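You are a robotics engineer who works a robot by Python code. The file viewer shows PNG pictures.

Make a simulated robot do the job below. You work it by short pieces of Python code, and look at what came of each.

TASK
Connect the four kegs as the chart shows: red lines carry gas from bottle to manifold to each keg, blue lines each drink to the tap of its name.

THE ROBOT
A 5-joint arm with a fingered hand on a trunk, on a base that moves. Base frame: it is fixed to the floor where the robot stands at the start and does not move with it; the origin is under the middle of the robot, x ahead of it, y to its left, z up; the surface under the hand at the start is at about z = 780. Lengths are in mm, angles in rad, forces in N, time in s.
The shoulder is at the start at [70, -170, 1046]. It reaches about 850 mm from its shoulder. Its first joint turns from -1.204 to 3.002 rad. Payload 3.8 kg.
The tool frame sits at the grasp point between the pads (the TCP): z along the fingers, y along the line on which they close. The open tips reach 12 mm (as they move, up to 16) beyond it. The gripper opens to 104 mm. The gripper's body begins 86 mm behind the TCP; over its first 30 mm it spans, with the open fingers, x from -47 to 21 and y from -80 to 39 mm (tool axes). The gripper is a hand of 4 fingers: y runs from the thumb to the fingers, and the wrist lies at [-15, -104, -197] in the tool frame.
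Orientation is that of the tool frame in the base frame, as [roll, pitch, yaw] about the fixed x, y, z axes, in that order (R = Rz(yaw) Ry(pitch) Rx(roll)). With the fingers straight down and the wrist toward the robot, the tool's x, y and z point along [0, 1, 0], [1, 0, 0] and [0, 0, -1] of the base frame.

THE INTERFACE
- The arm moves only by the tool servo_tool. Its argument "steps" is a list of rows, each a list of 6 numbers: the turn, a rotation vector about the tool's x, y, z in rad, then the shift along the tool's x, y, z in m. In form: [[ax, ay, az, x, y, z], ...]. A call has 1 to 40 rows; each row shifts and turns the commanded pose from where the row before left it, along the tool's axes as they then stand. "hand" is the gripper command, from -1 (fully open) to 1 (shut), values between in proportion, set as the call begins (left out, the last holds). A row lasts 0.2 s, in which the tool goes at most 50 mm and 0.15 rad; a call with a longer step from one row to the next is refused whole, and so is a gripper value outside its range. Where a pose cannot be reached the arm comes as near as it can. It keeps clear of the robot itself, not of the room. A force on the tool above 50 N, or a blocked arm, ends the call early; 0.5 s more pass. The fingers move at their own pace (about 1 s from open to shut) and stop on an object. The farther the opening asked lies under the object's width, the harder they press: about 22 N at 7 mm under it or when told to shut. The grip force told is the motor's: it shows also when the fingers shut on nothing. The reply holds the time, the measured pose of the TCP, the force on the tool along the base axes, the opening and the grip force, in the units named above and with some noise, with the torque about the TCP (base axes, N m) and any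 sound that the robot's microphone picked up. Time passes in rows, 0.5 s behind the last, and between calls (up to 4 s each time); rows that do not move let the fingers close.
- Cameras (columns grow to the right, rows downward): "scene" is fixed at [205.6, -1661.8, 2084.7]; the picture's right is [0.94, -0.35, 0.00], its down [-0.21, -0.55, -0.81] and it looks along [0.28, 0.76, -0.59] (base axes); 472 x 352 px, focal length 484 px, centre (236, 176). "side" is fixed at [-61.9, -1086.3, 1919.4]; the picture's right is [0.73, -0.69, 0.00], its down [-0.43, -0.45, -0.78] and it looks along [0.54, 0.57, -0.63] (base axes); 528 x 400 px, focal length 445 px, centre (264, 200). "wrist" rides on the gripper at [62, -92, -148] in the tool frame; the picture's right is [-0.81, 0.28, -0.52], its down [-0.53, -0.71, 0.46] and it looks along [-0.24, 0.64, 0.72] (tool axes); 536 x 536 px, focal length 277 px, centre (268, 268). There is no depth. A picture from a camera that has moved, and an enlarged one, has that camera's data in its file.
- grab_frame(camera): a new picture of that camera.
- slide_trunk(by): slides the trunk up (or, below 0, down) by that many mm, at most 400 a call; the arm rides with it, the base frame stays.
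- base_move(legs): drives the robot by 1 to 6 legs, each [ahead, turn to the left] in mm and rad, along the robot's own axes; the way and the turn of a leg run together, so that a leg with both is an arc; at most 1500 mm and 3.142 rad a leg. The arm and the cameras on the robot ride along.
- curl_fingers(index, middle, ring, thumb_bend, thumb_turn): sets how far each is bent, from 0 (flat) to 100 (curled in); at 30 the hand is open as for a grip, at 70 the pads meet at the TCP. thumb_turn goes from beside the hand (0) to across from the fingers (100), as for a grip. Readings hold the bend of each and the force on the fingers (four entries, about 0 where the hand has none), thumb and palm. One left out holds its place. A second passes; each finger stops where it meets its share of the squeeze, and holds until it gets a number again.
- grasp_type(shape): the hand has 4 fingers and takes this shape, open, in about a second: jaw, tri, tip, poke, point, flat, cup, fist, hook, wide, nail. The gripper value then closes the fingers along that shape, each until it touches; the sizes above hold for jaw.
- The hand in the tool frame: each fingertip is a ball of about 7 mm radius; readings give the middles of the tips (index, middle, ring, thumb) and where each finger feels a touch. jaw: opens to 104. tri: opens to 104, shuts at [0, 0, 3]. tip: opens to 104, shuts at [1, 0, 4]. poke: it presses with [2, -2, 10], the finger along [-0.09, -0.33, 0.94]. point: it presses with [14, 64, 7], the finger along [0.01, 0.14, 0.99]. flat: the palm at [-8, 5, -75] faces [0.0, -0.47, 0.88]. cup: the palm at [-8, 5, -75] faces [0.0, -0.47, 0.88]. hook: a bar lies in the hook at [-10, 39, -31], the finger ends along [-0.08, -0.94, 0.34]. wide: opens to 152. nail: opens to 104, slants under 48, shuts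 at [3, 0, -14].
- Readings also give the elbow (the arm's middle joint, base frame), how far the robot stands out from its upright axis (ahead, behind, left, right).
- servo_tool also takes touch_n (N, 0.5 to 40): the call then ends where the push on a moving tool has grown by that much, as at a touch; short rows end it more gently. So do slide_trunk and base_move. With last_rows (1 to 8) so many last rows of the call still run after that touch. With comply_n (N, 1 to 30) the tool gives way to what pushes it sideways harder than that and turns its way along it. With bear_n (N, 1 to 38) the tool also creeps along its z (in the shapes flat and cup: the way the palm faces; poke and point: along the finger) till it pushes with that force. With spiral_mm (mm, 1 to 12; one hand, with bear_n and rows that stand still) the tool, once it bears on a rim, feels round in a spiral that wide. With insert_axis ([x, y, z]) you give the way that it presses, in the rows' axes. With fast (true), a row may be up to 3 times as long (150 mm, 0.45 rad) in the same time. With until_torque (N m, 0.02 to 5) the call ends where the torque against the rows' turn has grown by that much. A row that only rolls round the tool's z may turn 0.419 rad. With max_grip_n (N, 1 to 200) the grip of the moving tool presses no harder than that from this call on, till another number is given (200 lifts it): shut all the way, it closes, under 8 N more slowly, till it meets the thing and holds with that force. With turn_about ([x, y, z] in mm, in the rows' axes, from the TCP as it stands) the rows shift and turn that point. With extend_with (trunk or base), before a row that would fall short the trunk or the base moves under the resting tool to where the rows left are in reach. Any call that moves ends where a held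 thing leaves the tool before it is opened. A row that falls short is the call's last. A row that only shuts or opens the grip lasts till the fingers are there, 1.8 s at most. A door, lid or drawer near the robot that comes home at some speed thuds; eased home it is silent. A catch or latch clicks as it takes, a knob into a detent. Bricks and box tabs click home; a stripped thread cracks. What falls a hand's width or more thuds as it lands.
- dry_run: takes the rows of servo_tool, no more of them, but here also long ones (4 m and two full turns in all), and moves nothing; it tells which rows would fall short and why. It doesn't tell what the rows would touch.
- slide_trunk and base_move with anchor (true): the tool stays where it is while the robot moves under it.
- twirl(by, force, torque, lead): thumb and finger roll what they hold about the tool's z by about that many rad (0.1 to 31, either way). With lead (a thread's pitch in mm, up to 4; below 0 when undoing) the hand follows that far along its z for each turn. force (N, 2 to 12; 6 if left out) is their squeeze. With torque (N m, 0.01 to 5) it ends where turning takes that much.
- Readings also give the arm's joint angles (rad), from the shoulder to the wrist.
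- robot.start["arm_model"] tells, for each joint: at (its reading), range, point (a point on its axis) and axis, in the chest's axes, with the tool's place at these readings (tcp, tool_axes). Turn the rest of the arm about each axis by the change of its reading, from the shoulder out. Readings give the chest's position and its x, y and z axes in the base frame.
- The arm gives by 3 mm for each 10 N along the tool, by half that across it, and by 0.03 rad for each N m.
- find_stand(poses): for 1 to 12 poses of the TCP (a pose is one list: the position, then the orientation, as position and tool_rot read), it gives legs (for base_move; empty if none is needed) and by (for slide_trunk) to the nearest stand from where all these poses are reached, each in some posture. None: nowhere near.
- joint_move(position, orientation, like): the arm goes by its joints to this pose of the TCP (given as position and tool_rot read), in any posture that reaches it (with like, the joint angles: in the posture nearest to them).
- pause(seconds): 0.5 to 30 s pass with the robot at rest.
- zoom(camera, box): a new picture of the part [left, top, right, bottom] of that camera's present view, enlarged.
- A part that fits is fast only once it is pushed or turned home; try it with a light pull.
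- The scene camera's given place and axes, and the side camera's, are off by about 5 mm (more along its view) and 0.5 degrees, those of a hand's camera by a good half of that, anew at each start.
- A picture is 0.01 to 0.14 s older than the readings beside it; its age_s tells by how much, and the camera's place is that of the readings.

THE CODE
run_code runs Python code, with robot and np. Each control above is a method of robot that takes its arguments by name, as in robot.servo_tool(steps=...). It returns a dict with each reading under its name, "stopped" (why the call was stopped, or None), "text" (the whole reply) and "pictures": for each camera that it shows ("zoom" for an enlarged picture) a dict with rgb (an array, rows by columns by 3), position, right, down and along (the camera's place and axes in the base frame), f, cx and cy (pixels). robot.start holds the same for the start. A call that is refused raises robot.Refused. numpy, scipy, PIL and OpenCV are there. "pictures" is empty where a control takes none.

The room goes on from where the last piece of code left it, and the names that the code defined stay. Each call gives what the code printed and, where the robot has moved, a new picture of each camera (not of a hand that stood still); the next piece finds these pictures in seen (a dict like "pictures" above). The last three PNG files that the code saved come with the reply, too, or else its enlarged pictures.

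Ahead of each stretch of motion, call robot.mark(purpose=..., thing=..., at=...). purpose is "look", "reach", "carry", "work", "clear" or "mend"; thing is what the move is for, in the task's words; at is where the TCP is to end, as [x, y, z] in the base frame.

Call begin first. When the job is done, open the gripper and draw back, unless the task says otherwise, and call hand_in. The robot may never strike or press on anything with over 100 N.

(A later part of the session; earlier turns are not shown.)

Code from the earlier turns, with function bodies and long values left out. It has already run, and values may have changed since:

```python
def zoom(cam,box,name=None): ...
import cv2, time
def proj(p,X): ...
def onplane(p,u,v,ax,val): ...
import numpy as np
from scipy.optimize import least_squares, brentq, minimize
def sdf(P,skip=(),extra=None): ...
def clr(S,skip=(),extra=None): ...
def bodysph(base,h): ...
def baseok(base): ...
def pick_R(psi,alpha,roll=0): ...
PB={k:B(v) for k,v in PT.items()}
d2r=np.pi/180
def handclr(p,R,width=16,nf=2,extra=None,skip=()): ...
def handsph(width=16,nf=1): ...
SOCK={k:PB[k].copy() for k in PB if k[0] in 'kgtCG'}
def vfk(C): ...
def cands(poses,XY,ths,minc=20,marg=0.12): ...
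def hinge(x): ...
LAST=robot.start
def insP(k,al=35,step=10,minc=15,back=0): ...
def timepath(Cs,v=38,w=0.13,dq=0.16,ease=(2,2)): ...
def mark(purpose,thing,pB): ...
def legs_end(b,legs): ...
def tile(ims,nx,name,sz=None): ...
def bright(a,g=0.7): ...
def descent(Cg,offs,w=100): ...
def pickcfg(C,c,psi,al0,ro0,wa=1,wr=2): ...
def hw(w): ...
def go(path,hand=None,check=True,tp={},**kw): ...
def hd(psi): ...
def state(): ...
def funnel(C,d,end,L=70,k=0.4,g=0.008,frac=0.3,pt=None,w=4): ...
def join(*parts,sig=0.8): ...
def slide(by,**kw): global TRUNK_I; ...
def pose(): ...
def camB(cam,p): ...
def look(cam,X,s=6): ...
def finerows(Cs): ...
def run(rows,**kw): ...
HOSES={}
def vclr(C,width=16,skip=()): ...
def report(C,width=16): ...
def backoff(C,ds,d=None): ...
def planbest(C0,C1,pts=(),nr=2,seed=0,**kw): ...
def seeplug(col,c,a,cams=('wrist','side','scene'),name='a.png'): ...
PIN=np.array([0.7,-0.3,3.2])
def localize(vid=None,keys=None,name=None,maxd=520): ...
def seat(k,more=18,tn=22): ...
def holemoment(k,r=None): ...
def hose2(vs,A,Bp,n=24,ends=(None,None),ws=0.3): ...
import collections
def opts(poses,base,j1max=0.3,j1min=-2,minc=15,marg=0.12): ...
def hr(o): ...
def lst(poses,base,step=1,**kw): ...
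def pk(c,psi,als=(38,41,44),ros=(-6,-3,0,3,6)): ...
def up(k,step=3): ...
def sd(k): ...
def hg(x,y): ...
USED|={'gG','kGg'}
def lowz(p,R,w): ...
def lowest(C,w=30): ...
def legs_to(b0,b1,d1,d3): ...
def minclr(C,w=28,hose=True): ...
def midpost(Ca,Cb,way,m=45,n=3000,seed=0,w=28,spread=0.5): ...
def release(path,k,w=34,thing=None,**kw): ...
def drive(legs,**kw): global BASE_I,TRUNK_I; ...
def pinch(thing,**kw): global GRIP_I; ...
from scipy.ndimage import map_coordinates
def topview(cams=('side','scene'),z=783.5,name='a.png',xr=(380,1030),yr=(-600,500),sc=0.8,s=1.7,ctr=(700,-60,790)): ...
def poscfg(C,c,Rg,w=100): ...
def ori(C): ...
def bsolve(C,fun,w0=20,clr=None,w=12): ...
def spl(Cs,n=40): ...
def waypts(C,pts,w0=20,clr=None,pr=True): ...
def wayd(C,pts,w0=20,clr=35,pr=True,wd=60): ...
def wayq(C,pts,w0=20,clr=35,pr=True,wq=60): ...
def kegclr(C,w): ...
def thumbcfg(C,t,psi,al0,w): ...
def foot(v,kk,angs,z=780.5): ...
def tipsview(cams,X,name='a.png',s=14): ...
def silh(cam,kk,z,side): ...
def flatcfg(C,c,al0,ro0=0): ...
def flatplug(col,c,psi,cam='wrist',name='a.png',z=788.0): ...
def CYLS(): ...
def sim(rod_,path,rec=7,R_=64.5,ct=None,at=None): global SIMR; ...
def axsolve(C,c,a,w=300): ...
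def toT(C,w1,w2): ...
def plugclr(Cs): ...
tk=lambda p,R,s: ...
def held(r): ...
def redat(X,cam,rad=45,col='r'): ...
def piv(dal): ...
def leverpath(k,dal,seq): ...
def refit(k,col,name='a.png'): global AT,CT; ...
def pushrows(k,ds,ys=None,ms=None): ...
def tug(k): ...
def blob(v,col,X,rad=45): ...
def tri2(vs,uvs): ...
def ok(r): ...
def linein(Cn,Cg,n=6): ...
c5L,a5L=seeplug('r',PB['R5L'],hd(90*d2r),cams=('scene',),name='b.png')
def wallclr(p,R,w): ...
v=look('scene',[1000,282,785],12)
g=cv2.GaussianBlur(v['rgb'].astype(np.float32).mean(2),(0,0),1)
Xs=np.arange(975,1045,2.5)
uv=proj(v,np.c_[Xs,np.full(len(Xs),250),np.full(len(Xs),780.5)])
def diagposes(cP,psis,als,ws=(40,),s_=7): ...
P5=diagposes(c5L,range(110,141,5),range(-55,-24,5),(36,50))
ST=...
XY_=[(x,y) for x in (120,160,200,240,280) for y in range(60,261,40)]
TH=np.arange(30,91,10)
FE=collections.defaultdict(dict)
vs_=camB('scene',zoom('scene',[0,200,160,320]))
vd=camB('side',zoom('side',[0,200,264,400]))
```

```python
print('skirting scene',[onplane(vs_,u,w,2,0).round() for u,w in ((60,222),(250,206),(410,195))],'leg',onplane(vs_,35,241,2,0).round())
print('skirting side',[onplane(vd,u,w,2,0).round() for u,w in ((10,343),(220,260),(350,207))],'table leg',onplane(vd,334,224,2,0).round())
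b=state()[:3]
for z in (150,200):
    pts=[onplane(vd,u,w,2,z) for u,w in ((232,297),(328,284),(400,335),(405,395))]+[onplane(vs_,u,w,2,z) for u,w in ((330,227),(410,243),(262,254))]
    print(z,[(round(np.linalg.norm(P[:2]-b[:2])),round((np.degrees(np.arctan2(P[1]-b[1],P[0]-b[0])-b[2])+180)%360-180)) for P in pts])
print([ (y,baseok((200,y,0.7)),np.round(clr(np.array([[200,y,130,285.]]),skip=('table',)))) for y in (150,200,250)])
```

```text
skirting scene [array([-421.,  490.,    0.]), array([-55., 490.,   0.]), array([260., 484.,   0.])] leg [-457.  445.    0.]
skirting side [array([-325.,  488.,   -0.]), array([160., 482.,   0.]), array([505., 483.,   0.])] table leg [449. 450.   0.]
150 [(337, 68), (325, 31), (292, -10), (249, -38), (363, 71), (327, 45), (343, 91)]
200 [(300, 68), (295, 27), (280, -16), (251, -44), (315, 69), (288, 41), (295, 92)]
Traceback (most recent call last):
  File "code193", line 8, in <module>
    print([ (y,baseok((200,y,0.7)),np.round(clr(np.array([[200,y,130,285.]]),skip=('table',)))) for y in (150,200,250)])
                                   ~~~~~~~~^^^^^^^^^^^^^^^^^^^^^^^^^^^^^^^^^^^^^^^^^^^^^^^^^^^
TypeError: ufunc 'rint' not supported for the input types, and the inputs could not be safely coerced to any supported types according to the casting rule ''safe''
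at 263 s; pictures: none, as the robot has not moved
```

```python
def baseok(b): return b[1]<=135 and b[1]>=-240 and np.hypot(b[0]-449,b[1]-450)>375 and np.hypot(b[0]-447,b[1]+545)>375
ST={'R5':P5,'R2L':pk(PB['R2L'],90),'R1L':pk(PB['R1L'],90),'B1L':pk(PB['B1L'],85),'B2L':pk(PB['B2L'],85),'B3L':pk(PB['B3L'],92),'B4L':pk(PB['B4L'],86)}
for k_ in ['gC','gL','GASIN','CO2','tC','tT','tL','tG']: ST[k_+'^']=up(k_); ST[k_+'>']=sd(k_)
for k_ in ['kCg','kLg','kLo','kCo','kGo','kTo']: ST[k_]=insP(k_,38,8,12)
ST['hC']=hg(750,-30); ST['hL']=hg(775,140); ST['hI']=hg(850,255)
XY_=[(x,y) for x in (0,40,80,120,160,200,240) for y in (0,60,120)]; TH=np.arange(20,121,10)
FE=collections.defaultdict(dict)
for n,P_ in ST.items():
    if not P_: print(n,'no poses'); continue
    L,Cs,K=cands(P_,XY_,TH*d2r,minc=15)
    for l,C in zip(L,Cs):
        if n[-1]!='^' and (C[4]>0.4 or C[3]<1000): continue
        if n[-1]=='^' and (C[7]>-1 or C[3]<1150): continue
        FE[(int(C[0]),int(C[1]),int(round(C[2]/d2r)))].setdefault(n,[]).append(C[3])
for n in ('R5','R1L','B1L','B2L','B3L','gL^','gC^','GASIN^','CO2^','tC^','tT^','tL^','tG^'):
    print(n,' '.join('%d,%d:%s'%(x,y,'/'.join(str(t) for t in TH if n in FE[(x,y,t)])) for x,y in XY_ if y>=60 and any(n in FE[(x,y,t)] for t in TH)))
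for b in sorted(FE,key=lambda b:-len(FE[b]))[:8]: print(b,' '.join('%s:%d-%d'%(n,min(h)/10,max(h)/10) for n,h in FE[b].items()))
```

```text
R5 80,60:90 80,120:80/90 120,60:80/90/100 120,120:70/80/90/100 160,60:70/80/90/100/110 160,120:70/80/90/100/110/120 200,60:70/80/90/100/110/120 200,120:60/70/80/90/100/110/120 240,60:70/80/90/100/110/120 240,120:60/70/80/90/100/110
R1L 0,60:30/40/50/60/70 0,120:30/40/50/60/70 40,60:30/70 40,120:30/40/50/60 80,60:30 80,120:30/40 120,120:30/40
B1L 0,60:40/50 0,120:40/50 40,60:40/50 40,120:40/50 80,60:40 80,120:40 120,60:40 120,120:30/40 160,60:40 160,120:30/40 200,60:40 200,120:30/40 240,60:40 240,120:40
B2L 0,60:50/60/70/80 0,120:20/30/40/50/60/70 40,60:50/60/70/80 40,120:20/30/40/50/60/70 80,60:60/70/80 80,120:30/40/50/60/70 120,60:70/80 120,120:30/60/70 160,60:80 160,120:30
B3L 0,60:40/50/60/70 0,120:30/40/50/60/70 40,60:40/50/60/70 40,120:30/40/50/60/70 80,60:30/40/50/60 80,120:30/40/50/60 120,60:30/40/50/60 120,120:20/30/40/50/60 160,60:40/50 160,120:30/40/50 200,60:40/50 200,120:30/40/50 240,60:40/50 240,120:30/40/50
gL^ 40,60:70/80/90 40,120:60/70/80/90 80,60:60/70/80/90 80,120:50/60/70/80/90 120,60:60/70/80/90 120,120:50/60/70/80 160,60:50/60/70/80 160,120:50/60/70/80 200,60:50 200,120:50/60 240,60:50 240,120:50
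gC^ 40,60:50/60/70/80/90 40,120:50/60/70/80 80,60:40/50/60/70/80 80,120:40/50/60/70/80 120,60:40/50/60/70 120,120:30/40/50/60/70/110 160,60:40/50/60/70 160,120:30/40/50/60 200,60:40/50/60 200,120:30/40/50/60 240,60:30/40/50 240,120:30/40/50
GASIN^ 40,120:80/90 80,60:70/80/90/100 80,120:70/80/90/100 120,60:70/80/90/100 120,120:60/70/80/90 160,60:70/80/90/100 160,120:60/70/80/90 200,60:60/80/90 200,120:60 240,60:60
CO2^ 
tC^ 40,60:70/80/90 40,120:60/70/80/90 80,60:60/70/80/90/100/110 80,120:50/60/70/80/90/100 120,60:60/80/110/120 120,120:50/60/110/120
tT^ 40,60:50/60/70/80/90 40,120:50/60/70/80 80,60:40/50/60/70/80/90/100 80,120:40/50/60/70/80/90 120,60:40/50/60/100/110 120,120:30/40/50/60/90/100/110 160,120:50/100/110
tL^ 40,60:60/70 40,120:70 80,60:30/40/50/60/70/80 80,120:30/40/50/60/70/80 120,60:20/30/40/50/60/70/80/90 120,120:20/30/40/50/60/70/80 160,60:20/30/80/90/100 160,120:20/30/40/70/80/90 200,60:30/40/100 200,120:40/80/90/100 240,60:30 240,120:20/30/100
tG^ 80,60:50/60 120,60:30/40/50/60/70 120,120:40/50/60 160,60:20/30/40/50/60/70/80 160,120:20/30/40/50/60/70 200,60:20/30/40/50/60/70/80/90 200,120:20/30/40/50/60/70/80 240,60:20/30/70/80/90 240,120:20/30/40/50/60/70/80/90
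(80, 60, 60) R2L:116-133 B2L:119-119 B3L:141-147 B4L:119-143 gC^:115-147 gC>:117-137 gL^:123-143 gL>:121-135 GASIN>:110-125 CO2>:109-119 tC^:135-141 tC>:100-146 tT^:122-136 tT>:101-146 tL^:120-124 tG^:119-128 kCg:116-146 kLg:119-141 kLo:122-142 kCo:122-145 kGo:146-146 kTo:146-146 hC:127-144 hL:117-146 hI:106-131
(120, 120, 60) R2L:102-146 B2L:116-117 B3L:146-147 B4L:113-147 gC^:132-146 gC>:129-143 gL^:130-146 gL>:134-141 GASIN^:129-145 GASIN>:129-138 CO2>:104-129 tC^:142-142 tC>:143-147 tT^:144-144 tT>:141-147 tL^:115-121 tG^:116-126 kCg:126-146 kLg:100-146 kLo:117-147 kCo:126-145 hC:130-146 hL:122-144 hI:109-132
(120, 60, 60) R2L:115-139 B3L:146-147 B4L:114-146 gC^:135-145 gC>:129-143 gL^:130-142 gL>:132-139 GASIN>:116-131 CO2>:109-125 tC^:142-142 tC>:144-147 tT^:146-146 tT>:140-147 tL^:115-118 tG^:115-130 kCg:124-147 kLg:102-140 kLo:100-146 kCo:127-147 kGo:146-146 kTo:145-145 hC:131-144 hL:116-138 hI:108-127
(80, 120, 60) R2L:105-137 B2L:106-125 B3L:143-147 B4L:112-145 gC^:115-147 gC>:124-134 gL^:116-146 gL>:124-136 GASIN>:113-133 CO2>:111-125 tC^:128-143 tC>:101-146 tT^:121-141 tT>:136-146 tL^:117-130 kCg:120-145 kLg:120-143 kLo:122-146 kCo:132-147 kGo:145-145 hC:126-146 hL:120-145 hI:111-138
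(120, 120, 50) R2L:119-138 B3L:135-147 B4L:125-146 gC^:125-147 gC>:121-138 gL^:126-147 gL>:119-135 GASIN>:105-131 tC^:138-138 tC>:100-147 tT^:137-147 tT>:100-145 tL^:120-120 tG^:117-130 kCg:122-146 kLg:119-142 kLo:103-141 kCo:125-147 kGo:135-146 kTo:144-146 hC:126-145 hL:113-129 hI:103-116
(40, 60, 70) R2L:108-138 R1L:114-114 B2L:109-129 B3L:145-147 B4L:115-138 gC^:115-141 gL^:124-138 gL>:116-132 GASIN>:101-125 CO2>:100-122 tC^:136-140 tC>:102-144 tT^:127-143 tL^:121-144 kCg:133-145 kLg:125-145 kLo:124-147 kCo:140-146 kTo:138-138 hC:125-142 hL:127-144 hI:112-130
(80, 60, 70) R2L:108-137 B2L:105-121 B4L:116-143 gC^:132-147 gC>:133-139 gL^:116-146 gL>:129-140 GASIN^:130-140 GASIN>:128-134 CO2>:108-129 tC^:126-139 tC>:139-147 tT^:120-144 tT>:145-145 tL^:115-125 kCg:128-146 kLg:102-145 kLo:117-147 kCo:142-147 hC:130-143 hL:126-146 hI:115-128
(80, 120, 50) R2L:123-140 B2L:115-130 B3L:132-144 gC^:115-146 gC>:110-130 gL^:131-142 gL>:114-129 GASIN>:117-124 tC^:143-143 tC>:108-141 tT^:125-137 tT>:122-142 tL^:127-145 kCg:106-146 kLg:101-147 kLo:117-141 kCo:102-145 kGo:134-147 kTo:143-143 hC:122-145 hL:114-137 hI:103-108
at 263 s; pictures: none, as the robot has not moved
```

```python
for b in [(125,120,72),(160,120,68),(190,120,64)]:
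    base=np.array([b[0],b[1],b[2]*d2r]); o=opts(P5,base)
    print(b,'R5',[(x[0],round(x[1][3]),round(x[2]),x[1][6].round(2)) for x in o][:8]); print('   gL^',hr([x for x in opts(up('gL'),base,j1max=3) if x[1][7]<-1]),'gC^',hr([x for x in opts(up('gC'),base,j1max=3) if x[1][7]<-1]),'R2L',hr(opts(ST['R2L'],base)),'hL',hr(opts(ST['hL'],base)),'hC',hr(opts(ST['hC'],base)))
base=np.array([150,120,69*d2r])
for X_,Y_ in [(860,350),(820,380),(780,360),(780,420),(760,300),(740,380),(720,360)]:
    s=''
    for ps_ in (90,105,120,135,150,165,180):
        P_=pk([X_,Y_,789.],ps_,(38,42),(-3,0,3)); f,hh=handclr(P_[4][1],P_[4][2],28,nf=1); s+=' | %d: %.0f/%.0f %s'%(ps_,f[0],hh[0],hr(opts(P_,base,minc=10)))
    print((X_,Y_),s)
```

```text
(125, 120, 72) R5 [((140, -55, 50), 1128, 64, np.float64(1.12)), ((140, -50, 50), 1184, 54, np.float64(0.94))]
   gL^ 3:1366-1455 gC^ - R2L 10:1131-1346 hL 4:1279-1453 hC 1:1308-1308
(160, 120, 68) R5 [((135, -45, 50), 1183, 51, np.float64(1.12)), ((140, -55, 50), 1097, 50, np.float64(1.37)), ((140, -50, 50), 1155, 47, np.float64(1.23)), ((140, -45, 36), 1213, 47, np.float64(1.0)), ((140, -45, 50), 1217, 43, np.float64(1.03))]
   gL^ 2:1432-1475 gC^ - R2L 17:1070-1301 hL 4:1247-1464 hC 3:1346-1414
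(190, 120, 64) R5 [((130, -40, 50), 1168, 41, np.float64(1.27)), ((135, -45, 50), 1141, 40, np.float64(1.36)), ((135, -40, 36), 1205, 38, np.float64(1.15)), ((135, -40, 50), 1211, 37, np.float64(1.18)), ((140, -55, 50), 1050, 32, np.float64(1.57)), ((140, -50, 50), 1115, 37, np.float64(1.45)), ((140, -45, 36), 1177, 35, np.float64(1.27)), ((140, -45, 50), 1181, 34, np.float64(1.29))]
   gL^ 1:1466-1466 gC^ - R2L 13:1061-1258 hL 5:1207-1457 hC 4:1360-1463
(860, 350)  | 90: 44/26 5:1143-1154 | 105: 34/-7 - | 120: 22/-28 - | 135: 14/-25 - | 150: 12/0 - | 165: 4/2 - | 180: -17/-19 -
(820, 380)  | 90: 55/39 2:1130-1130 | 105: 45/39 6:1136-1144 | 120: 39/14 - | 135: 38/5 - | 150: 18/17 - | 165: 2/0 - | 180: -2/-5 -
(780, 360)  | 90: 83/39 8:1161-1441 | 105: 85/39 6:1176-1211 | 120: 84/24 3:1165-1176 | 135: 82/2 - | 150: 61/-1 - | 165: 46/18 - | 180: 41/39 -
(780, 420)  | 90: 70/39 5:1251-1423 | 105: 64/39 5:1106-1110 | 120: 59/39 6:1098-1104 | 135: 51/39 6:1058-1075 | 150: 37/36 3:1003-1011 | 165: 30/31 - | 180: 23/3 -
(760, 300)  | 90: 45/39 4:1428-1471 | 105: 38/37 6:1261-1332 | 120: 43/13 5:1231-1252 | 135: 53/-22 - | 150: 49/-45 - | 165: 53/-41 - | 180: 63/-13 -
(740, 380)  | 90: 110/39 9:1130-1472 | 105: 104/39 6:1165-1210 | 120: 99/39 6:1164-1177 | 135: 92/39 6:1135-1149 | 150: 81/32 - | 165: 70/39 1:1039-1039 | 180: 63/39 4:791-924
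(720, 360)  | 90: 116/39 2:1167-1273 | 105: 111/39 6:1197-1303 | 120: 114/39 6:1192-1214 | 135: 112/39 6:1166-1181 | 150: 101/27 - | 165: 90/29 - | 180: 83/39 2:1018-1020
at 263 s; pictures: none, as the robot has not moved
```

```python
def diagposes(cP,psis,als,ws=(40,),s_=3):
    out=[]
    for ps_ in psis:
        for al_ in als:
            for w in ws:
                R=pick_R(ps_*d2r,al_*d2r,0); tipw=cP+[17.5,s_,0]; tipw[2]=790; p=tipw-R@handsph(w,1)[0][6,:3]; f,hh=handclr(p,R,w,nf=1)
                if f[0]>1.0 and hh[0]>10: out.append(((ps_,al_,w,round(f[0],1)),p,R))
    return out
P5=diagposes(c5L,range(110,146,5),range(-55,-14,5),(40,50,64)); print(len(P5))
for b in [(125,120,75),(125,120,85),(125,120,95),(145,120,75),(145,120,85)]:
    base=np.array([b[0],b[1],b[2]*d2r]); o=opts(P5,base)
    print(b,[(x[0][:3],round(x[1][3]),round(x[2]),float(x[1][6].round(1))) for x in o if x[0][0]<=135][:14]); print('    repick',[hr(opts(pk([820,380,789.],ps_,(38,42),(-3,0,3)),base,minc=10)) for ps_ in (90,100,110,120)])
```

```text
75
(125, 120, 75) [((120, -50, 64), 1105, 69, 1.1), ((120, -45, 64), 1162, 69, 0.9), ((125, -55, 64), 1091, 81, 1.1), ((125, -50, 50), 1134, 74, 1.0), ((125, -50, 64), 1144, 78, 1.0), ((125, -45, 50), 1185, 73, 0.8), ((125, -45, 64), 1194, 74, 0.9), ((130, -55, 50), 1115, 73, 1.1), ((130, -55, 64), 1124, 73, 1.1), ((130, -50, 40), 1159, 71, 0.9), ((130, -50, 50), 1165, 71, 1.0), ((130, -50, 64), 1172, 70, 1.0), ((130, -45, 40), 1209, 63, 0.7), ((130, -45, 50), 1214, 61, 0.8)]
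    repick ['5:1180-1375', '6:1181-1221', '5:1172-1193', '-']
(125, 120, 85) [((115, -45, 64), 1223, 57, 0.5), ((120, -50, 64), 1212, 69, 0.7), ((120, -45, 64), 1242, 69, 0.5), ((125, -55, 64), 1193, 82, 0.8), ((125, -50, 50), 1220, 74, 0.7), ((125, -50, 64), 1227, 81, 0.7), ((125, -45, 40), 1243, 68, 0.4), ((125, -45, 50), 1249, 73, 0.4), ((125, -45, 64), 1258, 74, 0.5), ((130, -55, 50), 1198, 84, 0.8), ((130, -55, 64), 1203, 82, 0.9), ((130, -50, 40), 1228, 75, 0.6), ((130, -50, 50), 1232, 73, 0.7), ((130, -50, 64), 1237, 71, 0.7)]
    repick ['4:1327-1395', '6:1287-1358', '5:1259-1299', '-']
(125, 120, 95) [((120, -50, 64), 1244, 69, 0.2), ((125, -55, 64), 1240, 82, 0.5), ((125, -50, 50), 1246, 74, 0.2), ((125, -50, 64), 1257, 81, 0.2), ((130, -55, 50), 1239, 84, 0.5), ((130, -55, 64), 1244, 82, 0.5), ((130, -50, 50), 1256, 73, 0.2), ((130, -50, 64), 1265, 71, 0.3), ((135, -55, 40), 1234, 70, 0.6), ((135, -55, 50), 1237, 68, 0.6), ((135, -55, 64), 1239, 65, 0.7), ((135, -50, 40), 1257, 59, 0.2), ((135, -50, 50), 1262, 57, 0.3), ((135, -50, 64), 1266, 54, 0.4)]
    repick ['-', '3:1353-1367', '5:1318-1339', '-']
(145, 120, 75) [((115, -45, 64), 1144, 57, 1.0), ((115, -40, 64), 1200, 58, 0.9), ((120, -50, 64), 1125, 69, 1.1), ((120, -45, 64), 1179, 69, 1.0), ((120, -40, 64), 1228, 70, 0.8), ((125, -55, 64), 1107, 74, 1.2), ((125, -50, 50), 1148, 71, 1.1), ((125, -50, 64), 1156, 71, 1.1), ((125, -45, 40), 1193, 68, 0.9), ((125, -45, 50), 1198, 69, 0.9), ((125, -45, 64), 1205, 69, 1.0), ((125, -40, 50), 1246, 63, 0.7), ((125, -40, 64), 1252, 61, 0.8), ((130, -55, 50), 1126, 66, 1.2)]
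    repick ['6:1187-1416', '6:1194-1256', '5:1187-1215', '-']
(145, 120, 85) [((115, -45, 64), 1245, 57, 0.6), ((115, -40, 64), 1274, 58, 0.4), ((120, -50, 64), 1227, 69, 0.8), ((120, -45, 64), 1260, 69, 0.6), ((120, -40, 64), 1288, 70, 0.4), ((125, -55, 64), 1205, 82, 0.9), ((125, -50, 50), 1233, 74, 0.8), ((125, -50, 64), 1238, 81, 0.8), ((125, -45, 40), 1262, 68, 0.6), ((125, -45, 50), 1266, 73, 0.6), ((125, -45, 64), 1272, 74, 0.6), ((125, -40, 50), 1292, 63, 0.3), ((125, -40, 64), 1300, 61, 0.3), ((130, -55, 50), 1207, 78, 0.9)]
    repick ['2:1395-1404', '6:1315-1390', '5:1280-1326', '-']
at 263 s; pictures: none, as the robot has not moved
```

```python
vs=[look('side',[850,-320,1090],5),look('scene',[850,-320,1090],5)]; tile([bright(v['rgb']) for v in vs],2,'a.png')
HOSES['R4']=HOSES['R3']+np.linspace(SOCK['gT']-SOCK['gG'],SOCK['kTg']-SOCK['kGg'],len(HOSES['R3']))
S2=np.array([128,120,75*d2r]); H6=1187; Cn=state()
o=[x for x in opts(P5,S2) if x[0][:3]==(125,-45,50)]; C5=o[0][1]; print(C5.round(2))
Cp5=descent(C5,[np.array([-22,6,40.])])[0]
def legs2(b0,b1,t1):
    f=lambda x:(legs_end(b0,[[x[0],t1],[x[1],x[2]]])[-1]-b1)*[1,1,300]
    x=least_squares(f,[-150,300,0.4]).x; return [[float(x[0]),float(t1)],[float(x[1]),float(x[2])]]
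for t1 in (0.5,0.7,0.9,1.1):
    lg=legs2(Cn[:3],S2,t1); bp=legs_end(Cn[:3],lg); print(np.round(lg,2).tolist(),bp[12].round(2),all(baseok(b) for b in bp))
```

```text
[ 128.    120.      1.31 1187.73    0.27    0.96    0.85   -0.9     0.26]
[[-316.97, 0.5], [450.62, 0.39]] [ -69.02 -282.16    0.92] False
[[-279.51, 0.7], [425.11, 0.19]] [ -19.76 -277.94    1.12] False
[[-239.26, 0.9], [396.91, -0.01]] [  27.67 -264.02    1.32] False
[[-196.12, 1.1], [366.04, -0.21]] [  71.4  -240.94    1.52] False
at 263 s; pictures: a.png
```

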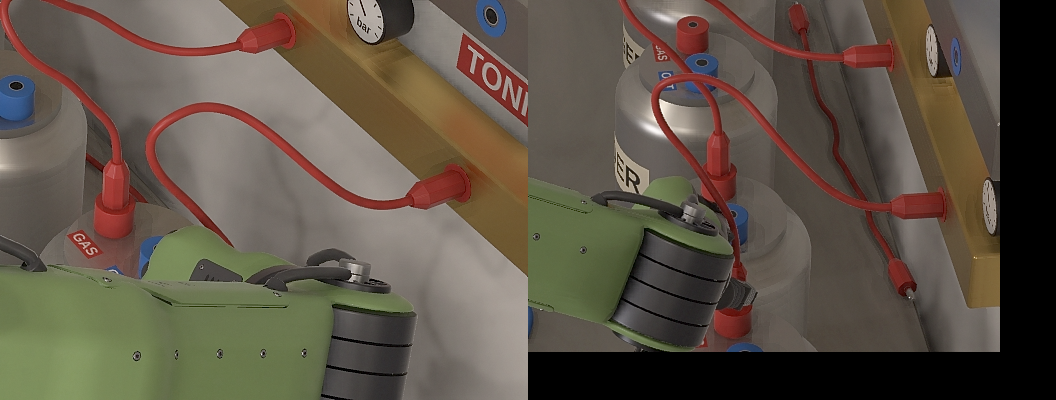

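```python
def legs3(b0,b1):
    f=lambda x:(legs_end(b0,[[x[0],0],[0,x[1]],[x[2],0]])[-1]-b1)*[1,1,300]
    x=least_squares(f,[-150,0.8,300]).x; return [[float(x[0]),0.],[0.,float(x[1])],[float(x[2]),0.]]
legs=legs3(Cn[:3],S2); bp=legs_end(Cn[:3],legs); print(legs,all(baseok(b) for b in bp))
d=-pose()[1][:,2].copy(); d[2]=0.12; bo=backoff(Cn,[10,25,45,70],d); print(report(np.vstack([Cn,bo]),34),vclr(bo,34)['hose'].min(1).round())
way=[np.r_[b,Cn[3]] for b in bp[::4]]+[np.r_[S2,H6]]
qm=midpost(bo[-1],Cp5,way[::-1],m=50,w=45)
Cm0=np.r_[Cn[:4],qm]; Cm=np.r_[S2,H6,qm]; print(vfk(np.array([Cm0,Cm]))[0].round())
pa=planbest(bo[-1],Cm0,nr=1,width=40,task=funnel(bo[-1],d,0,L=20)); path1=join(Cn,bo,pa[1:]); print(report(path1,34),len(timepath(path1))); print(vfk(path1[::8])[0].round())
pb=planbest(Cm,Cp5,nr=1,width=50,mf=14,mh=25); print(report(pb,50),len(timepath(pb))); print(vfk(pb[::3])[0].round())
```

```text
[[-129.5757402530113, 0.0], [0.0, 0.8874909191705465], [269.17325218266336, 0.0]] True
fing 33@0 hand 86@0 arm 57@4 body 330@0 self 267@0 cam 90@4 hose -4@0 jlim 0.53 [ 1. 11. 25. 42.]
mid cost 4.26 [-0.61  1.52  1.37  1.38  0.29]
[[ 696. -295.  974.]
 [ 617.  392.  922.]]
costs [1266, 1246]
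fing 33@15 hand 81@24 arm 59@13 body 330@0 self 267@0 cam 90@8 hose -4@0 jlim 0.48 9
[[ 828. -335. 1015.]
 [ 784. -359. 1022.]
 [ 734. -353. 1010.]
 [ 696. -295.  974.]]
costs [22266, 22119]
fing 10@21 hand 9@21 arm 37@4 body 195@0 self 236@21 cam 90@0 hose 213@8 jlim 0.54 24
[[617. 392. 922.]
 [684. 413. 876.]
 [752. 421. 838.]
 [816. 410. 814.]
 [869. 379. 806.]
 [907. 330. 807.]
 [937. 287. 814.]
 [960. 274. 832.]]
at 263 s; pictures: none, as the robot has not moved
```

```python
Cp5=descent(C5,[np.array([-35,-8,45.])])[0]; print(report(Cp5,50),Cp5[4:].round(2))
Cm=bsolve(np.r_[S2,H6,0.6*bo[-1,4:]+0.4*Cp5[4:]],lambda p,R:p-np.array([720,290,1000]),w0=60); print(Cm[4:].round(2),vfk(Cm)[0].round()); qm=Cm[4:]
Cw=np.array([np.r_[s,qm] for s in way]); print(report(Cw,45),vfk(Cw)[0].round()[::2])
Cm0=np.r_[Cn[:4],qm]
pa=planbest(bo[-1],Cm0,nr=1,width=40,task=funnel(bo[-1],d,0,L=20)); path1=join(Cn,bo,pa[1:]); print(report(path1,34),len(timepath(path1))); print(vfk(path1[::8])[0].round())
pb=planbest(Cm,Cp5,nr=1,width=50,mf=35,mh=35); print(report(pb,50),len(timepath(pb))); print(vfk(pb[::3])[0].round()); c_=vclr(pb,50); print(c_['hand'].min(1).round(),c_['fing'].min(1).round())
```

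```text
fing 26@0 hand 26@0 arm 96@0 body 195@0 self 240@0 cam 90@0 hose 281@0 jlim 0.81 [ 0.03  1.06  1.22 -1.19  0.44]
[-0.54  1.56  0.85  1.86  0.53] [[725. 313. 985.]]
fing 94@10 hand 11@10 arm 2@0 body 195@9 self 275@8 cam 86@10 hose -24@5 jlim 0.15 [[ 703. -427. 1037.]
 [ 624. -463. 1037.]
 [ 661. -312. 1037.]
 [ 655.   53. 1037.]
 [ 701.  227. 1037.]
 [ 725.  313.  985.]]
costs [746, 746]
fing 33@0 hand 37@22 arm 2@22 body 330@0 self 267@0 cam 86@22 hose -4@0 jlim 0.15 9
[[ 828. -335. 1015.]
 [ 785. -360. 1023.]
 [ 738. -392. 1030.]]
costs [43035, 31863]
fing 26@21 hand 11@0 arm 35@11 body 195@0 self 240@21 cam 83@2 hose 213@16 jlim 0.15 26
[[725. 313. 985.]
 [761. 350. 957.]
 [798. 377. 918.]
 [833. 393. 876.]
 [864. 390. 840.]
 [883. 355. 822.]
 [908. 290. 827.]
 [946. 260. 837.]]
[11. 22. 30. 34. 35. 35. 35. 36. 34. 37. 45. 56. 62. 67. 71. 70. 67. 61. 53. 47. 36. 26.] [ 94.  99. 104. 108. 110. 101.  92.  83.  72.  62.  53.  47.  43.  39.  32.  27.  27.  30.  32.  31.  33.  26.]
at 263 s; pictures: none, as the robot has not moved
```

```python
qm=np.array([-0.55,1.5,1.5,1.25,0.29]); Cw=np.array([np.r_[s,qm] for s in way]); print(report(Cw,45),vfk(Cw)[0].round()[::2])
Cm0=np.r_[Cn[:4],qm]; Cm=np.r_[S2,H6,qm]
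pa=planbest(bo[-1],Cm0,nr=1,width=40,task=funnel(bo[-1],d,0,L=20)); path1=join(Cn,bo,pa[1:]); print(report(path1,34),len(timepath(path1))); print(vfk(path1[::8])[0].round())
tk=lambda p,R,s:np.c_[1.5*hinge(835+0.35*np.clip(np.linalg.norm(p[:,:2]-[946,260],axis=1),0,150)-p[:,2])]
pb=planbest(Cm,Cp5,nr=1,width=50,mf=30,mh=35,task=tk); print(report(pb,50),len(timepath(pb))); print(vfk(pb[::3])[0].round()); c_=vclr(pb,50); print(c_['hand'].min(1).round(),c_['fing'].min(1).round())
```

```text
fing 65@0 hand 75@0 arm 85@5 body 195@9 self 275@8 cam 90@3 hose 57@5 jlim 0.60 [[ 699. -251.  986.]
 [ 620. -287.  986.]
 [ 606. -145.  986.]
 [ 516.  161.  986.]
 [ 562.  335.  986.]
 [ 585.  421.  934.]]
costs [2083, 2084]
fing 27@17 hand 75@27 arm 64@12 body 330@0 self 267@0 cam 90@8 hose -4@0 jlim 0.55 10
[[ 828. -335. 1015.]
 [ 787. -358. 1022.]
 [ 750. -341. 1014.]
 [ 714. -276.  992.]]
costs [31262, 31319]
fing 26@21 hand 26@21 arm 59@6 body 195@0 self 240@21 cam 90@10 hose 217@13 jlim 0.55 30
[[585. 421. 934.]
 [685. 441. 904.]
 [780. 447. 885.]
 [847. 443. 879.]
 [869. 415. 882.]
 [883. 351. 871.]
 [910. 289. 851.]
 [946. 260. 837.]]
[107. 102.  97.  88.  76.  66.  60.  56.  57.  58.  52.  49.  51.  58.  68.  81.  73.  58.  45.  37.  32.  26.] [65. 57. 49. 41. 36. 32. 29. 28. 26. 27. 29. 27. 29. 37. 30. 27. 29. 30. 29. 28. 30. 26.]
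at 263 s; pictures: none, as the robot has not moved
```

```python
qm=np.array([-0.52,1.42,1.5,1.05,0.3]); Cw=np.array([np.r_[s,qm] for s in way]); print(report(Cw,45),vfk(Cw)[0].round()[::2])
Cm0=np.r_[Cn[:4],qm]; Cm=np.r_[S2,H6,qm]
pa=planbest(bo[-1],Cm0,nr=1,width=40,task=funnel(bo[-1],d,0,L=20)); path1=join(Cn,bo,pa[1:]); print(report(path1,34),len(timepath(path1))); print(vfk(path1[::8])[0].round())
tk=lambda p,R,s:np.c_[1.5*hinge(835+0.3*np.clip(np.linalg.norm(p[:,:2]-[946,260],axis=1),0,150)-p[:,2]),1.5*hinge(p[:,1]-385)]
pb=planbest(Cm,Cp5,nr=1,width=50,mf=30,mh=35,task=tk); print(report(pb,50),len(timepath(pb))); print(vfk(pb[::3])[0].round(),pb[::3,4:].round(2))
```

```text
fing 36@0 hand 58@0 arm 78@5 body 195@9 self 270@0 cam 90@7 hose 72@5 jlim 0.63 [[ 734. -259.  962.]
 [ 655. -295.  962.]
 [ 642. -142.  962.]
 [ 544.  184.  962.]
 [ 591.  357.  962.]
 [ 614.  444.  909.]]
costs [2353, 2411]
fing 22@18 hand 58@26 arm 64@11 body 330@0 self 267@0 cam 90@9 hose -4@0 jlim 0.56 9
[[ 828. -335. 1015.]
 [ 786. -358. 1023.]
 [ 753. -336. 1012.]
 [ 737. -274.  972.]]
costs [46828, 47182]
fing 25@10 hand 26@21 arm 34@3 body 195@0 self 240@21 cam 90@0 hose 216@14 jlim 0.46 27
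[[614. 444. 909.]
 [712. 392. 884.]
 [810. 390. 876.]
 [876. 400. 863.]
 [882. 388. 863.]
 [883. 337. 862.]
 [911. 285. 848.]
 [946. 260. 837.]] [[-0.52  1.42  1.5   1.05  0.3 ]
 [-0.65  1.58  1.22  1.13  0.6 ]
 [-0.69  1.64  1.12  0.85  0.74]
 [-0.67  1.62  1.26  0.27  0.73]
 [-0.61  1.54  1.56 -0.44  0.52]
 [-0.48  1.37  1.66 -0.89  0.37]
 [-0.27  1.19  1.52 -1.12  0.37]
 [ 0.03  1.06  1.22 -1.19  0.44]]
at 263 s; pictures: none, as the robot has not moved
```

```python
best=[]
for q1 in (-0.6,-0.45,-0.3):
  for q2 in (1.1,1.2,1.3,1.4):
    for q3 in (1.2,1.4,1.6):
      for q4 in (0.5,0.8,1.1):
        qm=np.array([q1,q2,q3,q4,0.3]); Cw=np.array([np.r_[s,qm] for s in way]); m=minclr(Cw,45).min(); P=vfk(Cw)[0]
        if m>50 and P[-1,1]<380 and P[-1,2]>880: best.append((np.linalg.norm(qm-bo[-1,4:])+np.linalg.norm(qm-Cp5[4:])+np.linalg.norm(P[0]-vfk(bo[-1])[0][0])/400+np.linalg.norm(P[-1]-[946,260,837])/400,qm,round(m),P[0].round(),P[-1].round()))
best.sort(key=lambda x:x[0])
for b in best[:5]: print(b)
qm=best[0][1]; Cm0=np.r_[Cn[:4],qm]; Cm=np.r_[S2,H6,qm]
pa=planbest(bo[-1],Cm0,nr=1,width=40,task=funnel(bo[-1],d,0,L=20)); path1=join(Cn,bo,pa[1:]); print(report(path1,34),len(timepath(path1))); print(vfk(path1[::8])[0].round())
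pb=planbest(Cm,Cp5,nr=1,width=50,mf=30,mh=35,task=tk); print(report(pb,50),len(timepath(pb))); print(vfk(pb[::3])[0].round())
```

```text
Traceback (most recent call last):
  File "code202", line 11, in <module>
    qm=best[0][1]; Cm0=np.r_[Cn[:4],qm]; Cm=np.r_[S2,H6,qm]
       ~~~~^^^
IndexError: list index out of range
at 263 s; pictures: none, as the robot has not moved
```

```python
rng=np.random.default_rng(1); n=20000
Q=np.c_[rng.uniform(-0.9,0.3,n),rng.uniform(0.7,1.7,n),rng.uniform(1.0,2.3,n),rng.uniform(-1.4,1.6,n),rng.uniform(0.1,0.6,n)]
P0=vfk(np.c_[np.tile(Cn[:4],(n,1)),Q])[0]; P1=vfk(np.c_[np.tile(np.r_[S2,H6],(n,1)),Q])[0]
cost=np.linalg.norm(Q-bo[-1,4:],axis=1)+np.linalg.norm(Q-Cp5[4:],axis=1)+np.linalg.norm(P0-vfk(bo[-1])[0][0],axis=1)/400+np.linalg.norm(P1-[946,260,837],axis=1)/400
idx=np.nonzero((P1[:,1]<370)&(P1[:,2]>870))[0]; idx=idx[np.argsort(cost[idx])][:3000]
for s in way: idx=idx[minclr(np.c_[np.tile(s,(len(idx),1)),Q[idx]],45)>45]
for i in idx[:6]: print(cost[i].round(2),Q[i].round(2),P0[i].round(),P1[i].round())
qm=Q[idx[0]]; Cm0=np.r_[Cn[:4],qm]; Cm=np.r_[S2,H6,qm]
pa=planbest(bo[-1],Cm0,nr=1,width=40,task=funnel(bo[-1],d,0,L=20)); path1=join(Cn,bo,pa[1:]); print(report(path1,34),len(timepath(path1))); print(vfk(path1[::8])[0].round())
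pb=planbest(Cm,Cp5,nr=1,width=50,mf=30,mh=35,task=tk); print(report(pb,50),len(timepath(pb))); print(vfk(pb[::3])[0].round())
```

```text
4.75 [-0.86  1.66  1.41  1.51  0.16] [ 623. -301.  947.] [575. 331. 894.]
4.76 [-0.63  1.37  1.47  1.45  0.25] [ 636. -264.  963.] [555. 365. 910.]
4.78 [-0.76  1.43  1.45  1.4   0.45] [ 614. -288.  926.] [560. 332. 874.]
4.78 [-0.7   1.38  1.51  1.36  0.23] [ 628. -263.  940.] [549. 359. 887.]
4.86 [-0.74  1.58  1.57  1.35  0.19] [ 628. -246.  960.] [536. 369. 907.]
4.86 [-0.59  1.3   1.45  1.47  0.45] [ 628. -264.  961.] [550. 358. 909.]
costs [2317, 2242]
fing 33@0 hand 86@0 arm 59@13 body 330@0 self 267@0 cam 90@30 hose -4@0 jlim 0.29 11
[[ 828. -335. 1015.]
 [ 785. -358. 1022.]
 [ 728. -360. 1009.]
 [ 669. -327.  972.]]
costs [43506, 43576]
fing 25@11 hand 26@21 arm 41@2 body 195@0 self 240@21 cam 90@0 hose 216@15 jlim 0.29 29
[[575. 331. 894.]
 [679. 364. 882.]
 [781. 385. 878.]
 [862. 398. 867.]
 [885. 396. 862.]
 [881. 349. 862.]
 [908. 290. 850.]
 [946. 260. 837.]]
at 263 s; pictures: none, as the robot has not moved
```

```python
def fixstart(path,Cn):
    """the same arm path from the stand and posture as they now are"""
    pp_=path+np.linspace(1,0,len(path))[:,None]**2*(Cn-path[0]); pp_[:,:4]=Cn[:4]; return pp_
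r=release(path1,'kTg',w=40)
if ok(r):
    mark('reach','red line at the wall',vfk(Cp5)[0][0]); r=drive(legs3(state()[:3],S2))
if ok(r): r=slide(H6-state()[3]); print(state())
x,sh=localize('v_s2')
```

```text
t 267.1 stop None | p [ 622.7 -298.5  946.7] F [-0.1  0.1 -0.1] T [-0.02, 0.01, 0.0] w 41.6 gf 0.1 | base [178.  -86.5] 24.15 h 1238.6 q [-0.86   1.662  1.408  1.51   0.164] | model err [-1.6  1.3  1. ] [-0.     0.    -0.001]
    {"joints allow a turn about the tool's z of": [0.175, 0.0]}
   rows 11 dq [-0.986 -0.001  0.002  0.001 -0.001  0.   ]
t 272.5 stop None | p [570.4 336.4 945.3] F [-0.3 -0.4  0.6] T [-0.02, -0.02, -0.02] w 41.6 gf 0.0 | base [126.8 120.9] 75.75 h 1238.5 q [-0.86   1.66   1.407  1.51   0.164] | model err [-1.1 -1.4  0.1] [ 0.001 -0.     0.002]
t 273.8 stop None | p [570.8 335.6 895.1] F [-0.7 -0.4  0. ] T [0.0, 0.01, -0.02] w 41.6 gf 0.0 | base [126.3 118.4] 75.74 h 1189.2 q [-0.86   1.66   1.407  1.508  0.162] | model err [-0.5  0.  -0.5] [-0.001  0.     0.003]
[ 125.97813833  118.97888731    1.32193937 1188.78924782   -0.86          1.66          1.407         1.508         0.162     ]
holes [] tool shift [0. 0. 0.] rot [0. 0. 0.] res None
at 274 s; pictures: scene, wrist, side
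```

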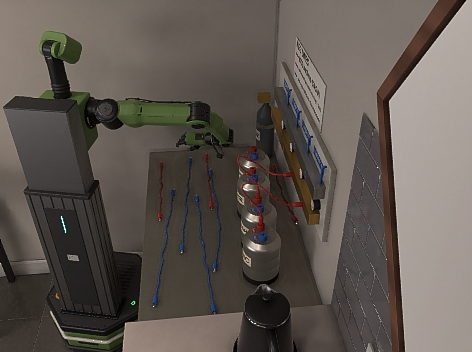

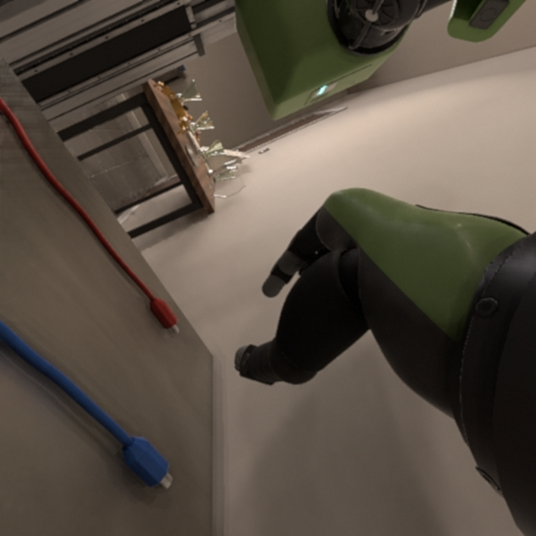

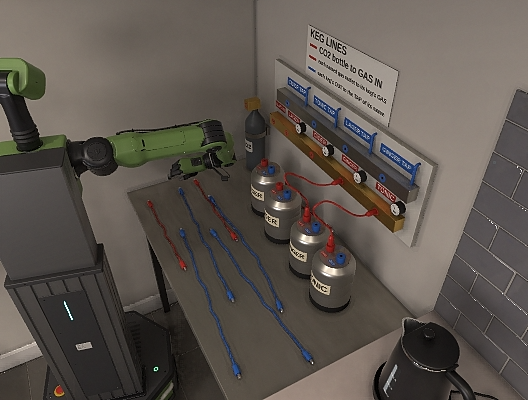

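```python
def indexcfg(C,t,psi,al0,w,ro0=0):
    y=hd((psi-90)*d2r); return pickcfg(C,np.array(t,float)-y*(w/2+7.3),psi*d2r,al0,ro0,wr=6)[0]
Cn=state(); C5=indexcfg(np.r_[Cn[:4],C5[4:]],c5L*[1,1,0]+[17.3,3,790.5],126,-46,50); print(ori(C5),C5[4:].round(2),report(C5,50))
Cp5=descent(C5,[np.array([-30,-6,42.])])[0]
pb=planbest(Cn,Cp5,nr=0,width=50,mf=30,mh=35,task=tk); print(report(pb,50))
mark('reach','plug of the red line at the wall',vfk(Cp5)[0][0])
r=go(join(pb),hand=hw(50),tp=dict(dq=0.14))
x,sh=localize('v_s2')
c5,a5=flatplug('r',c5L,90,name='a.png')
```

```text
psi 126 al -46 ro 0 [ 0.24  0.97  0.84 -0.88  0.26] fing 2@0 hand 15@0 arm 76@0 body 196@0 self 232@0 cam 90@0 hose 324@0 jlim 0.80
costs [45930]
fing 24@21 hand 23@21 arm 44@5 body 196@0 self 240@21 cam 90@0 hose 220@15 jlim 0.29
t 280.0 stop None | p [951.2 262.3 834.8] F [ 0.3 -0.2  0.3] T [0.02, 0.02, 0.01] w 49.0 gf 0.1 | base [126.7 118.5] 75.74 h 1189.3 q [ 0.028  1.066  1.18  -1.147  0.438] | model err [-0.8  0.5 -0.3] [-0.002 -0.001  0.   ]
    {"joints allow a turn about the tool's z of": [0.0, 0.0]}
   rows 29 miss [-0.4  0.3 -0.3] [ 0.01 -0.03 -0.09] dq [ 0.511  0.002 -0.001 -0.    -0.001  0.001]
holes [] tool shift [0. 0. 0.] rot [0. 0. 0.] res None
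flat plug [992.3 285.  788. ] heading 88.0 raw [993.1 284.8 787.6] [-0.01  1.    0.02]
at 280 s; pictures: scene, wrist, side, a.png
```

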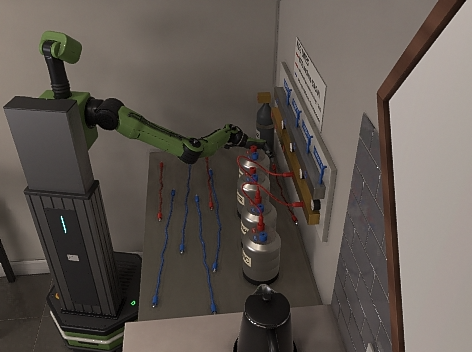

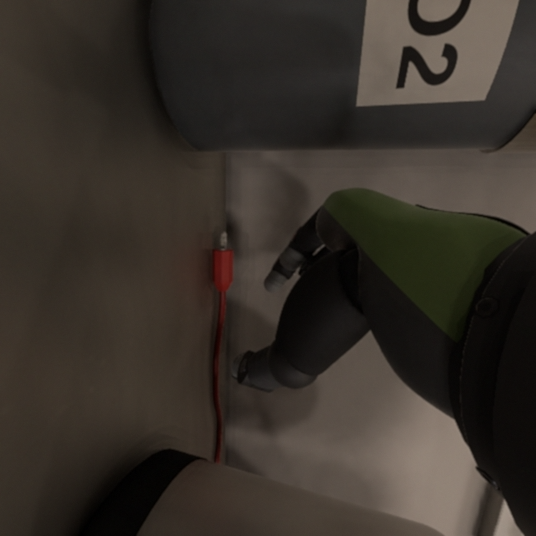

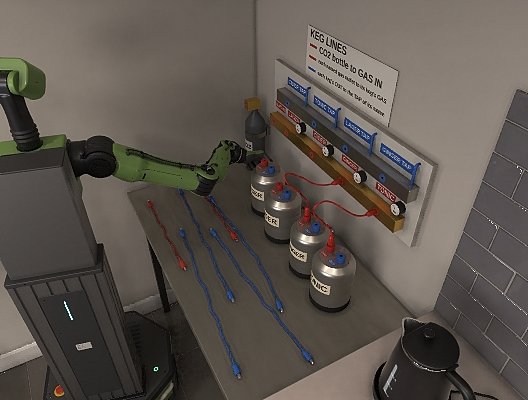

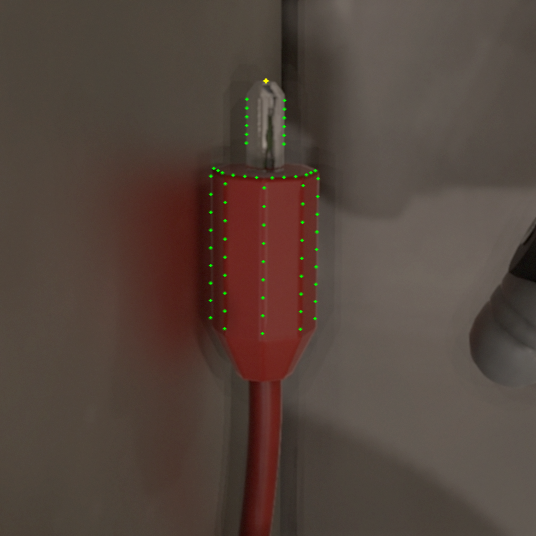

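```python
v=look('wrist',c5,3); g=cv2.GaussianBlur(v['rgb'].astype(np.float32).mean(2),(0,0),1); Xs=np.arange(1008,1034,1.); uv=proj(v,np.c_[Xs,np.full(len(Xs),325),np.full(len(Xs),780.5)]); print(dict(zip(Xs.astype(int).tolist(),map_coordinates(g,[uv[:,1],uv[:,0]],order=1).round().astype(int).tolist())))
Cn=state(); t5=np.array([1008.8,c5[1]+3,790.3]); C5=indexcfg(np.r_[Cn[:4],C5[4:]],t5,126,-46,49); print(report(C5,49),LAST['fingertips'][::3])
dd=descent(C5,[np.array([0,0,8.]),np.array([-1,0,17.]),np.array([-10,-2,30.])])[::-1]
pa=join(Cn,dd,C5,sig=0.25); print(report(pa,49))
mark('reach','plug of the red line at the wall',vfk(C5)[0][0])
r=go(pa,tp=dict(v=9,w=0.06),touch_n=5)
if ok(r):
    Cn=state(); pa=np.vstack([Cn,descent(Cn,[np.array([-x_,-0.15*x_,0]) for x_ in (5,10,15,20,25)])]); mark('work','rake the red plug off the wall',vfk(pa[-1])[0][0]); r=run(finerows(pa))
c6,a6=flatplug('r',c5+[-20,-3,0],108,name='a.png'); tipsview(('wrist',),c6,name='b.png')
```

```text
{1008: 50, 1009: 50, 1010: 49, 1011: 48, 1012: 46, 1013: 44, 1014: 42, 1015: 39, 1016: 34, 1017: 29, 1018: 27, 1019: 27, 1020: 28, 1021: 30, 1022: 31, 1023: 31, 1024: 32, 1025: 33, 1026: 35, 1027: 38, 1028: 42, 1029: 48, 1030: 52, 1031: 55, 1032: 57, 1033: 60}
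fing 2@0 hand 12@0 arm 78@0 body 196@0 self 231@0 cam 90@0 hose 326@0 jlim 0.79 [[-0.5, 32.0, 4.2], [-0.2, -32.5, 3.6]]
fing 2@7 hand 12@5 arm 78@7 body 196@0 self 231@7 cam 90@7 hose 285@0 jlim 0.79
t 282.9 stop None | p [982.7 271.4 793.3] F [ 0.8 -0.2 -0.6] T [-0.04, -0.03, -0.02] w 49.0 gf 0.2 | base [126.7 118.6] 75.74 h 1189.3 q [ 0.26   0.969  0.826 -0.873  0.253] | model err [-0.3  0.4 -0.5] [-0.001  0.001 -0.002]
    {"joints allow a turn about the tool's z of": [0.0, 0.0]}
   rows 9 miss [0.5 0.4 0.3] [ 0.03 -0.01 -0.04] dq [ 0.357 -0.001  0.001  0.002  0.     0.001]
t 284.4 stop None | p [958.8 267.7 792.7] F [ 0.2 -0.4 -0.7] T [0.0, 0.03, 0.01] w 48.9 gf 0.0 | base [126.6 118.4] 75.74 h 1189.3 q [ 0.106  0.993  1.019 -0.99   0.375] | model err [ 0.4  1.6 -0.1] [ 0.003 -0.001  0.   ]
    {"joints allow a turn about the tool's z of": [0.0, 0.0]}
flat plug [975.2 284.4 788. ] heading 97.9 raw [976.8 284.  787.5] [-0.15  0.99  0.01]
[array([986.4, 283. , 790.4]), array([933.5, 246. , 790. ])]
at 285 s; pictures: scene, wrist, side, a.png, b.png
```

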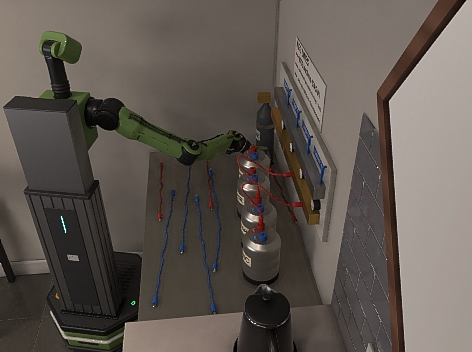

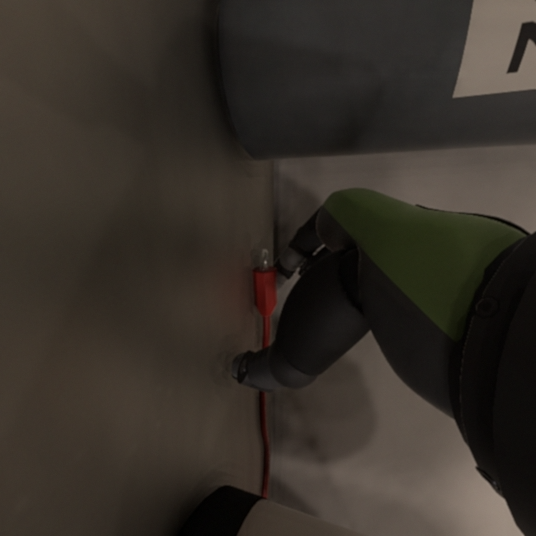

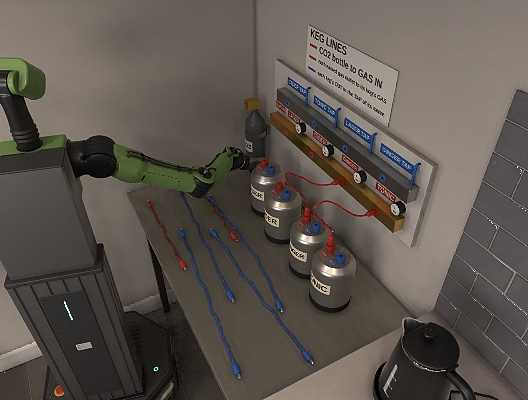

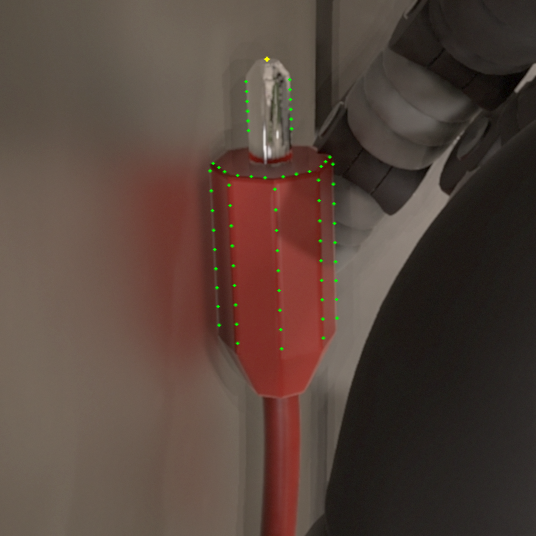

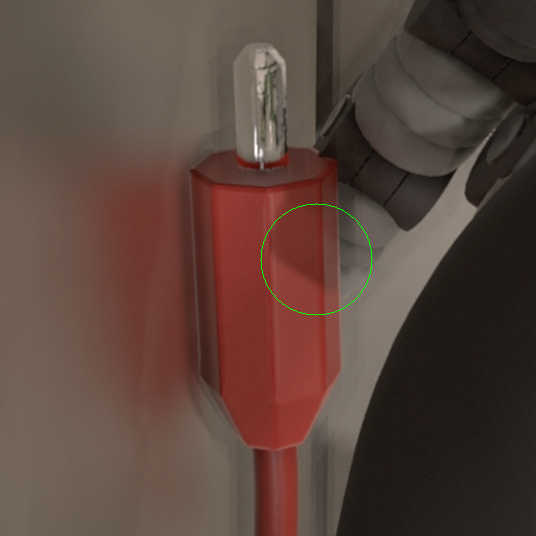

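```python
Cn=state(); cg=np.array([953,280,789.6]); Cg,al_,ro_,e_,y_=pickcfg(Cn,cg,110*d2r,-25,0,wr=6); print(al_,ro_,Cg[4:].round(2),report(Cg,30))
p0,R0=[x[0] for x in vfk(Cn)[:2]]; c0=p0+R0@PIN
pa=np.array([Cn]+[pickcfg(Cn+(Cg-Cn)*f,c0+(cg-c0)*f,(126-16*f)*d2r,-46+(al_+46)*f,0,wr=6)[0] for f in (0.25,0.5,0.75,1)]); print(report(pa,40))
mark('reach','plug of the red line at the wall',vfk(Cg)[0][0])
r=go(spl(pa,12),hand=hw(31),tp=dict(v=8,w=0.08,dq=0.1,ease=(1,2)))
c6,a6=flatplug('r',np.array([958,282,788.]),105,name='a.png'); p,R=pose(); print('pinch rel',((p+R@PIN-c6)@a6).round(1),(p+R@PIN-c6).round(1))
```

```text
-37.296133515993674 -0.07186711458558158 [ 0.36  0.93  0.83 -1.11  0.43] fing 1@0 hand 7@0 arm 68@0 body 196@0 self 229@0 cam 90@0 hose 344@0 jlim 0.79
fing 1@4 hand 7@4 arm 68@4 body 196@0 self 229@4 cam 90@1 hose 307@0 jlim 0.79
t 286.1 stop None | p [952.7 280.9 791.7] F [-0.3  0.5  1.2] T [-0.01, 0.05, -0.02] w 28.9 gf 0.0 | base [126.5 118.4] 75.74 h 1189.4 q [ 0.361  0.932  0.827 -1.112  0.428] | model err [ 0.5  0.5 -0.4] [-0.  0. -0.]
    {'touch': [None, None, None, [2.7, -26.7, 12.4]], "joints allow a turn about the tool's z of": [0.0, 0.0]}
   rows 6 miss [-0.1 -0.5 -0.9] [-0.12  0.04  0.12] dq [ 0.355 -0.004 -0.001  0.003 -0.     0.   ]
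flat plug [956.9 280.8 788. ] heading 103.1 raw [958.5 279.7 787. ] [-0.2   0.98 -0.02]
pinch rel -0.2 [-4.3 -1.2  0.8]
at 286 s; pictures: scene, wrist, side, a.png
```

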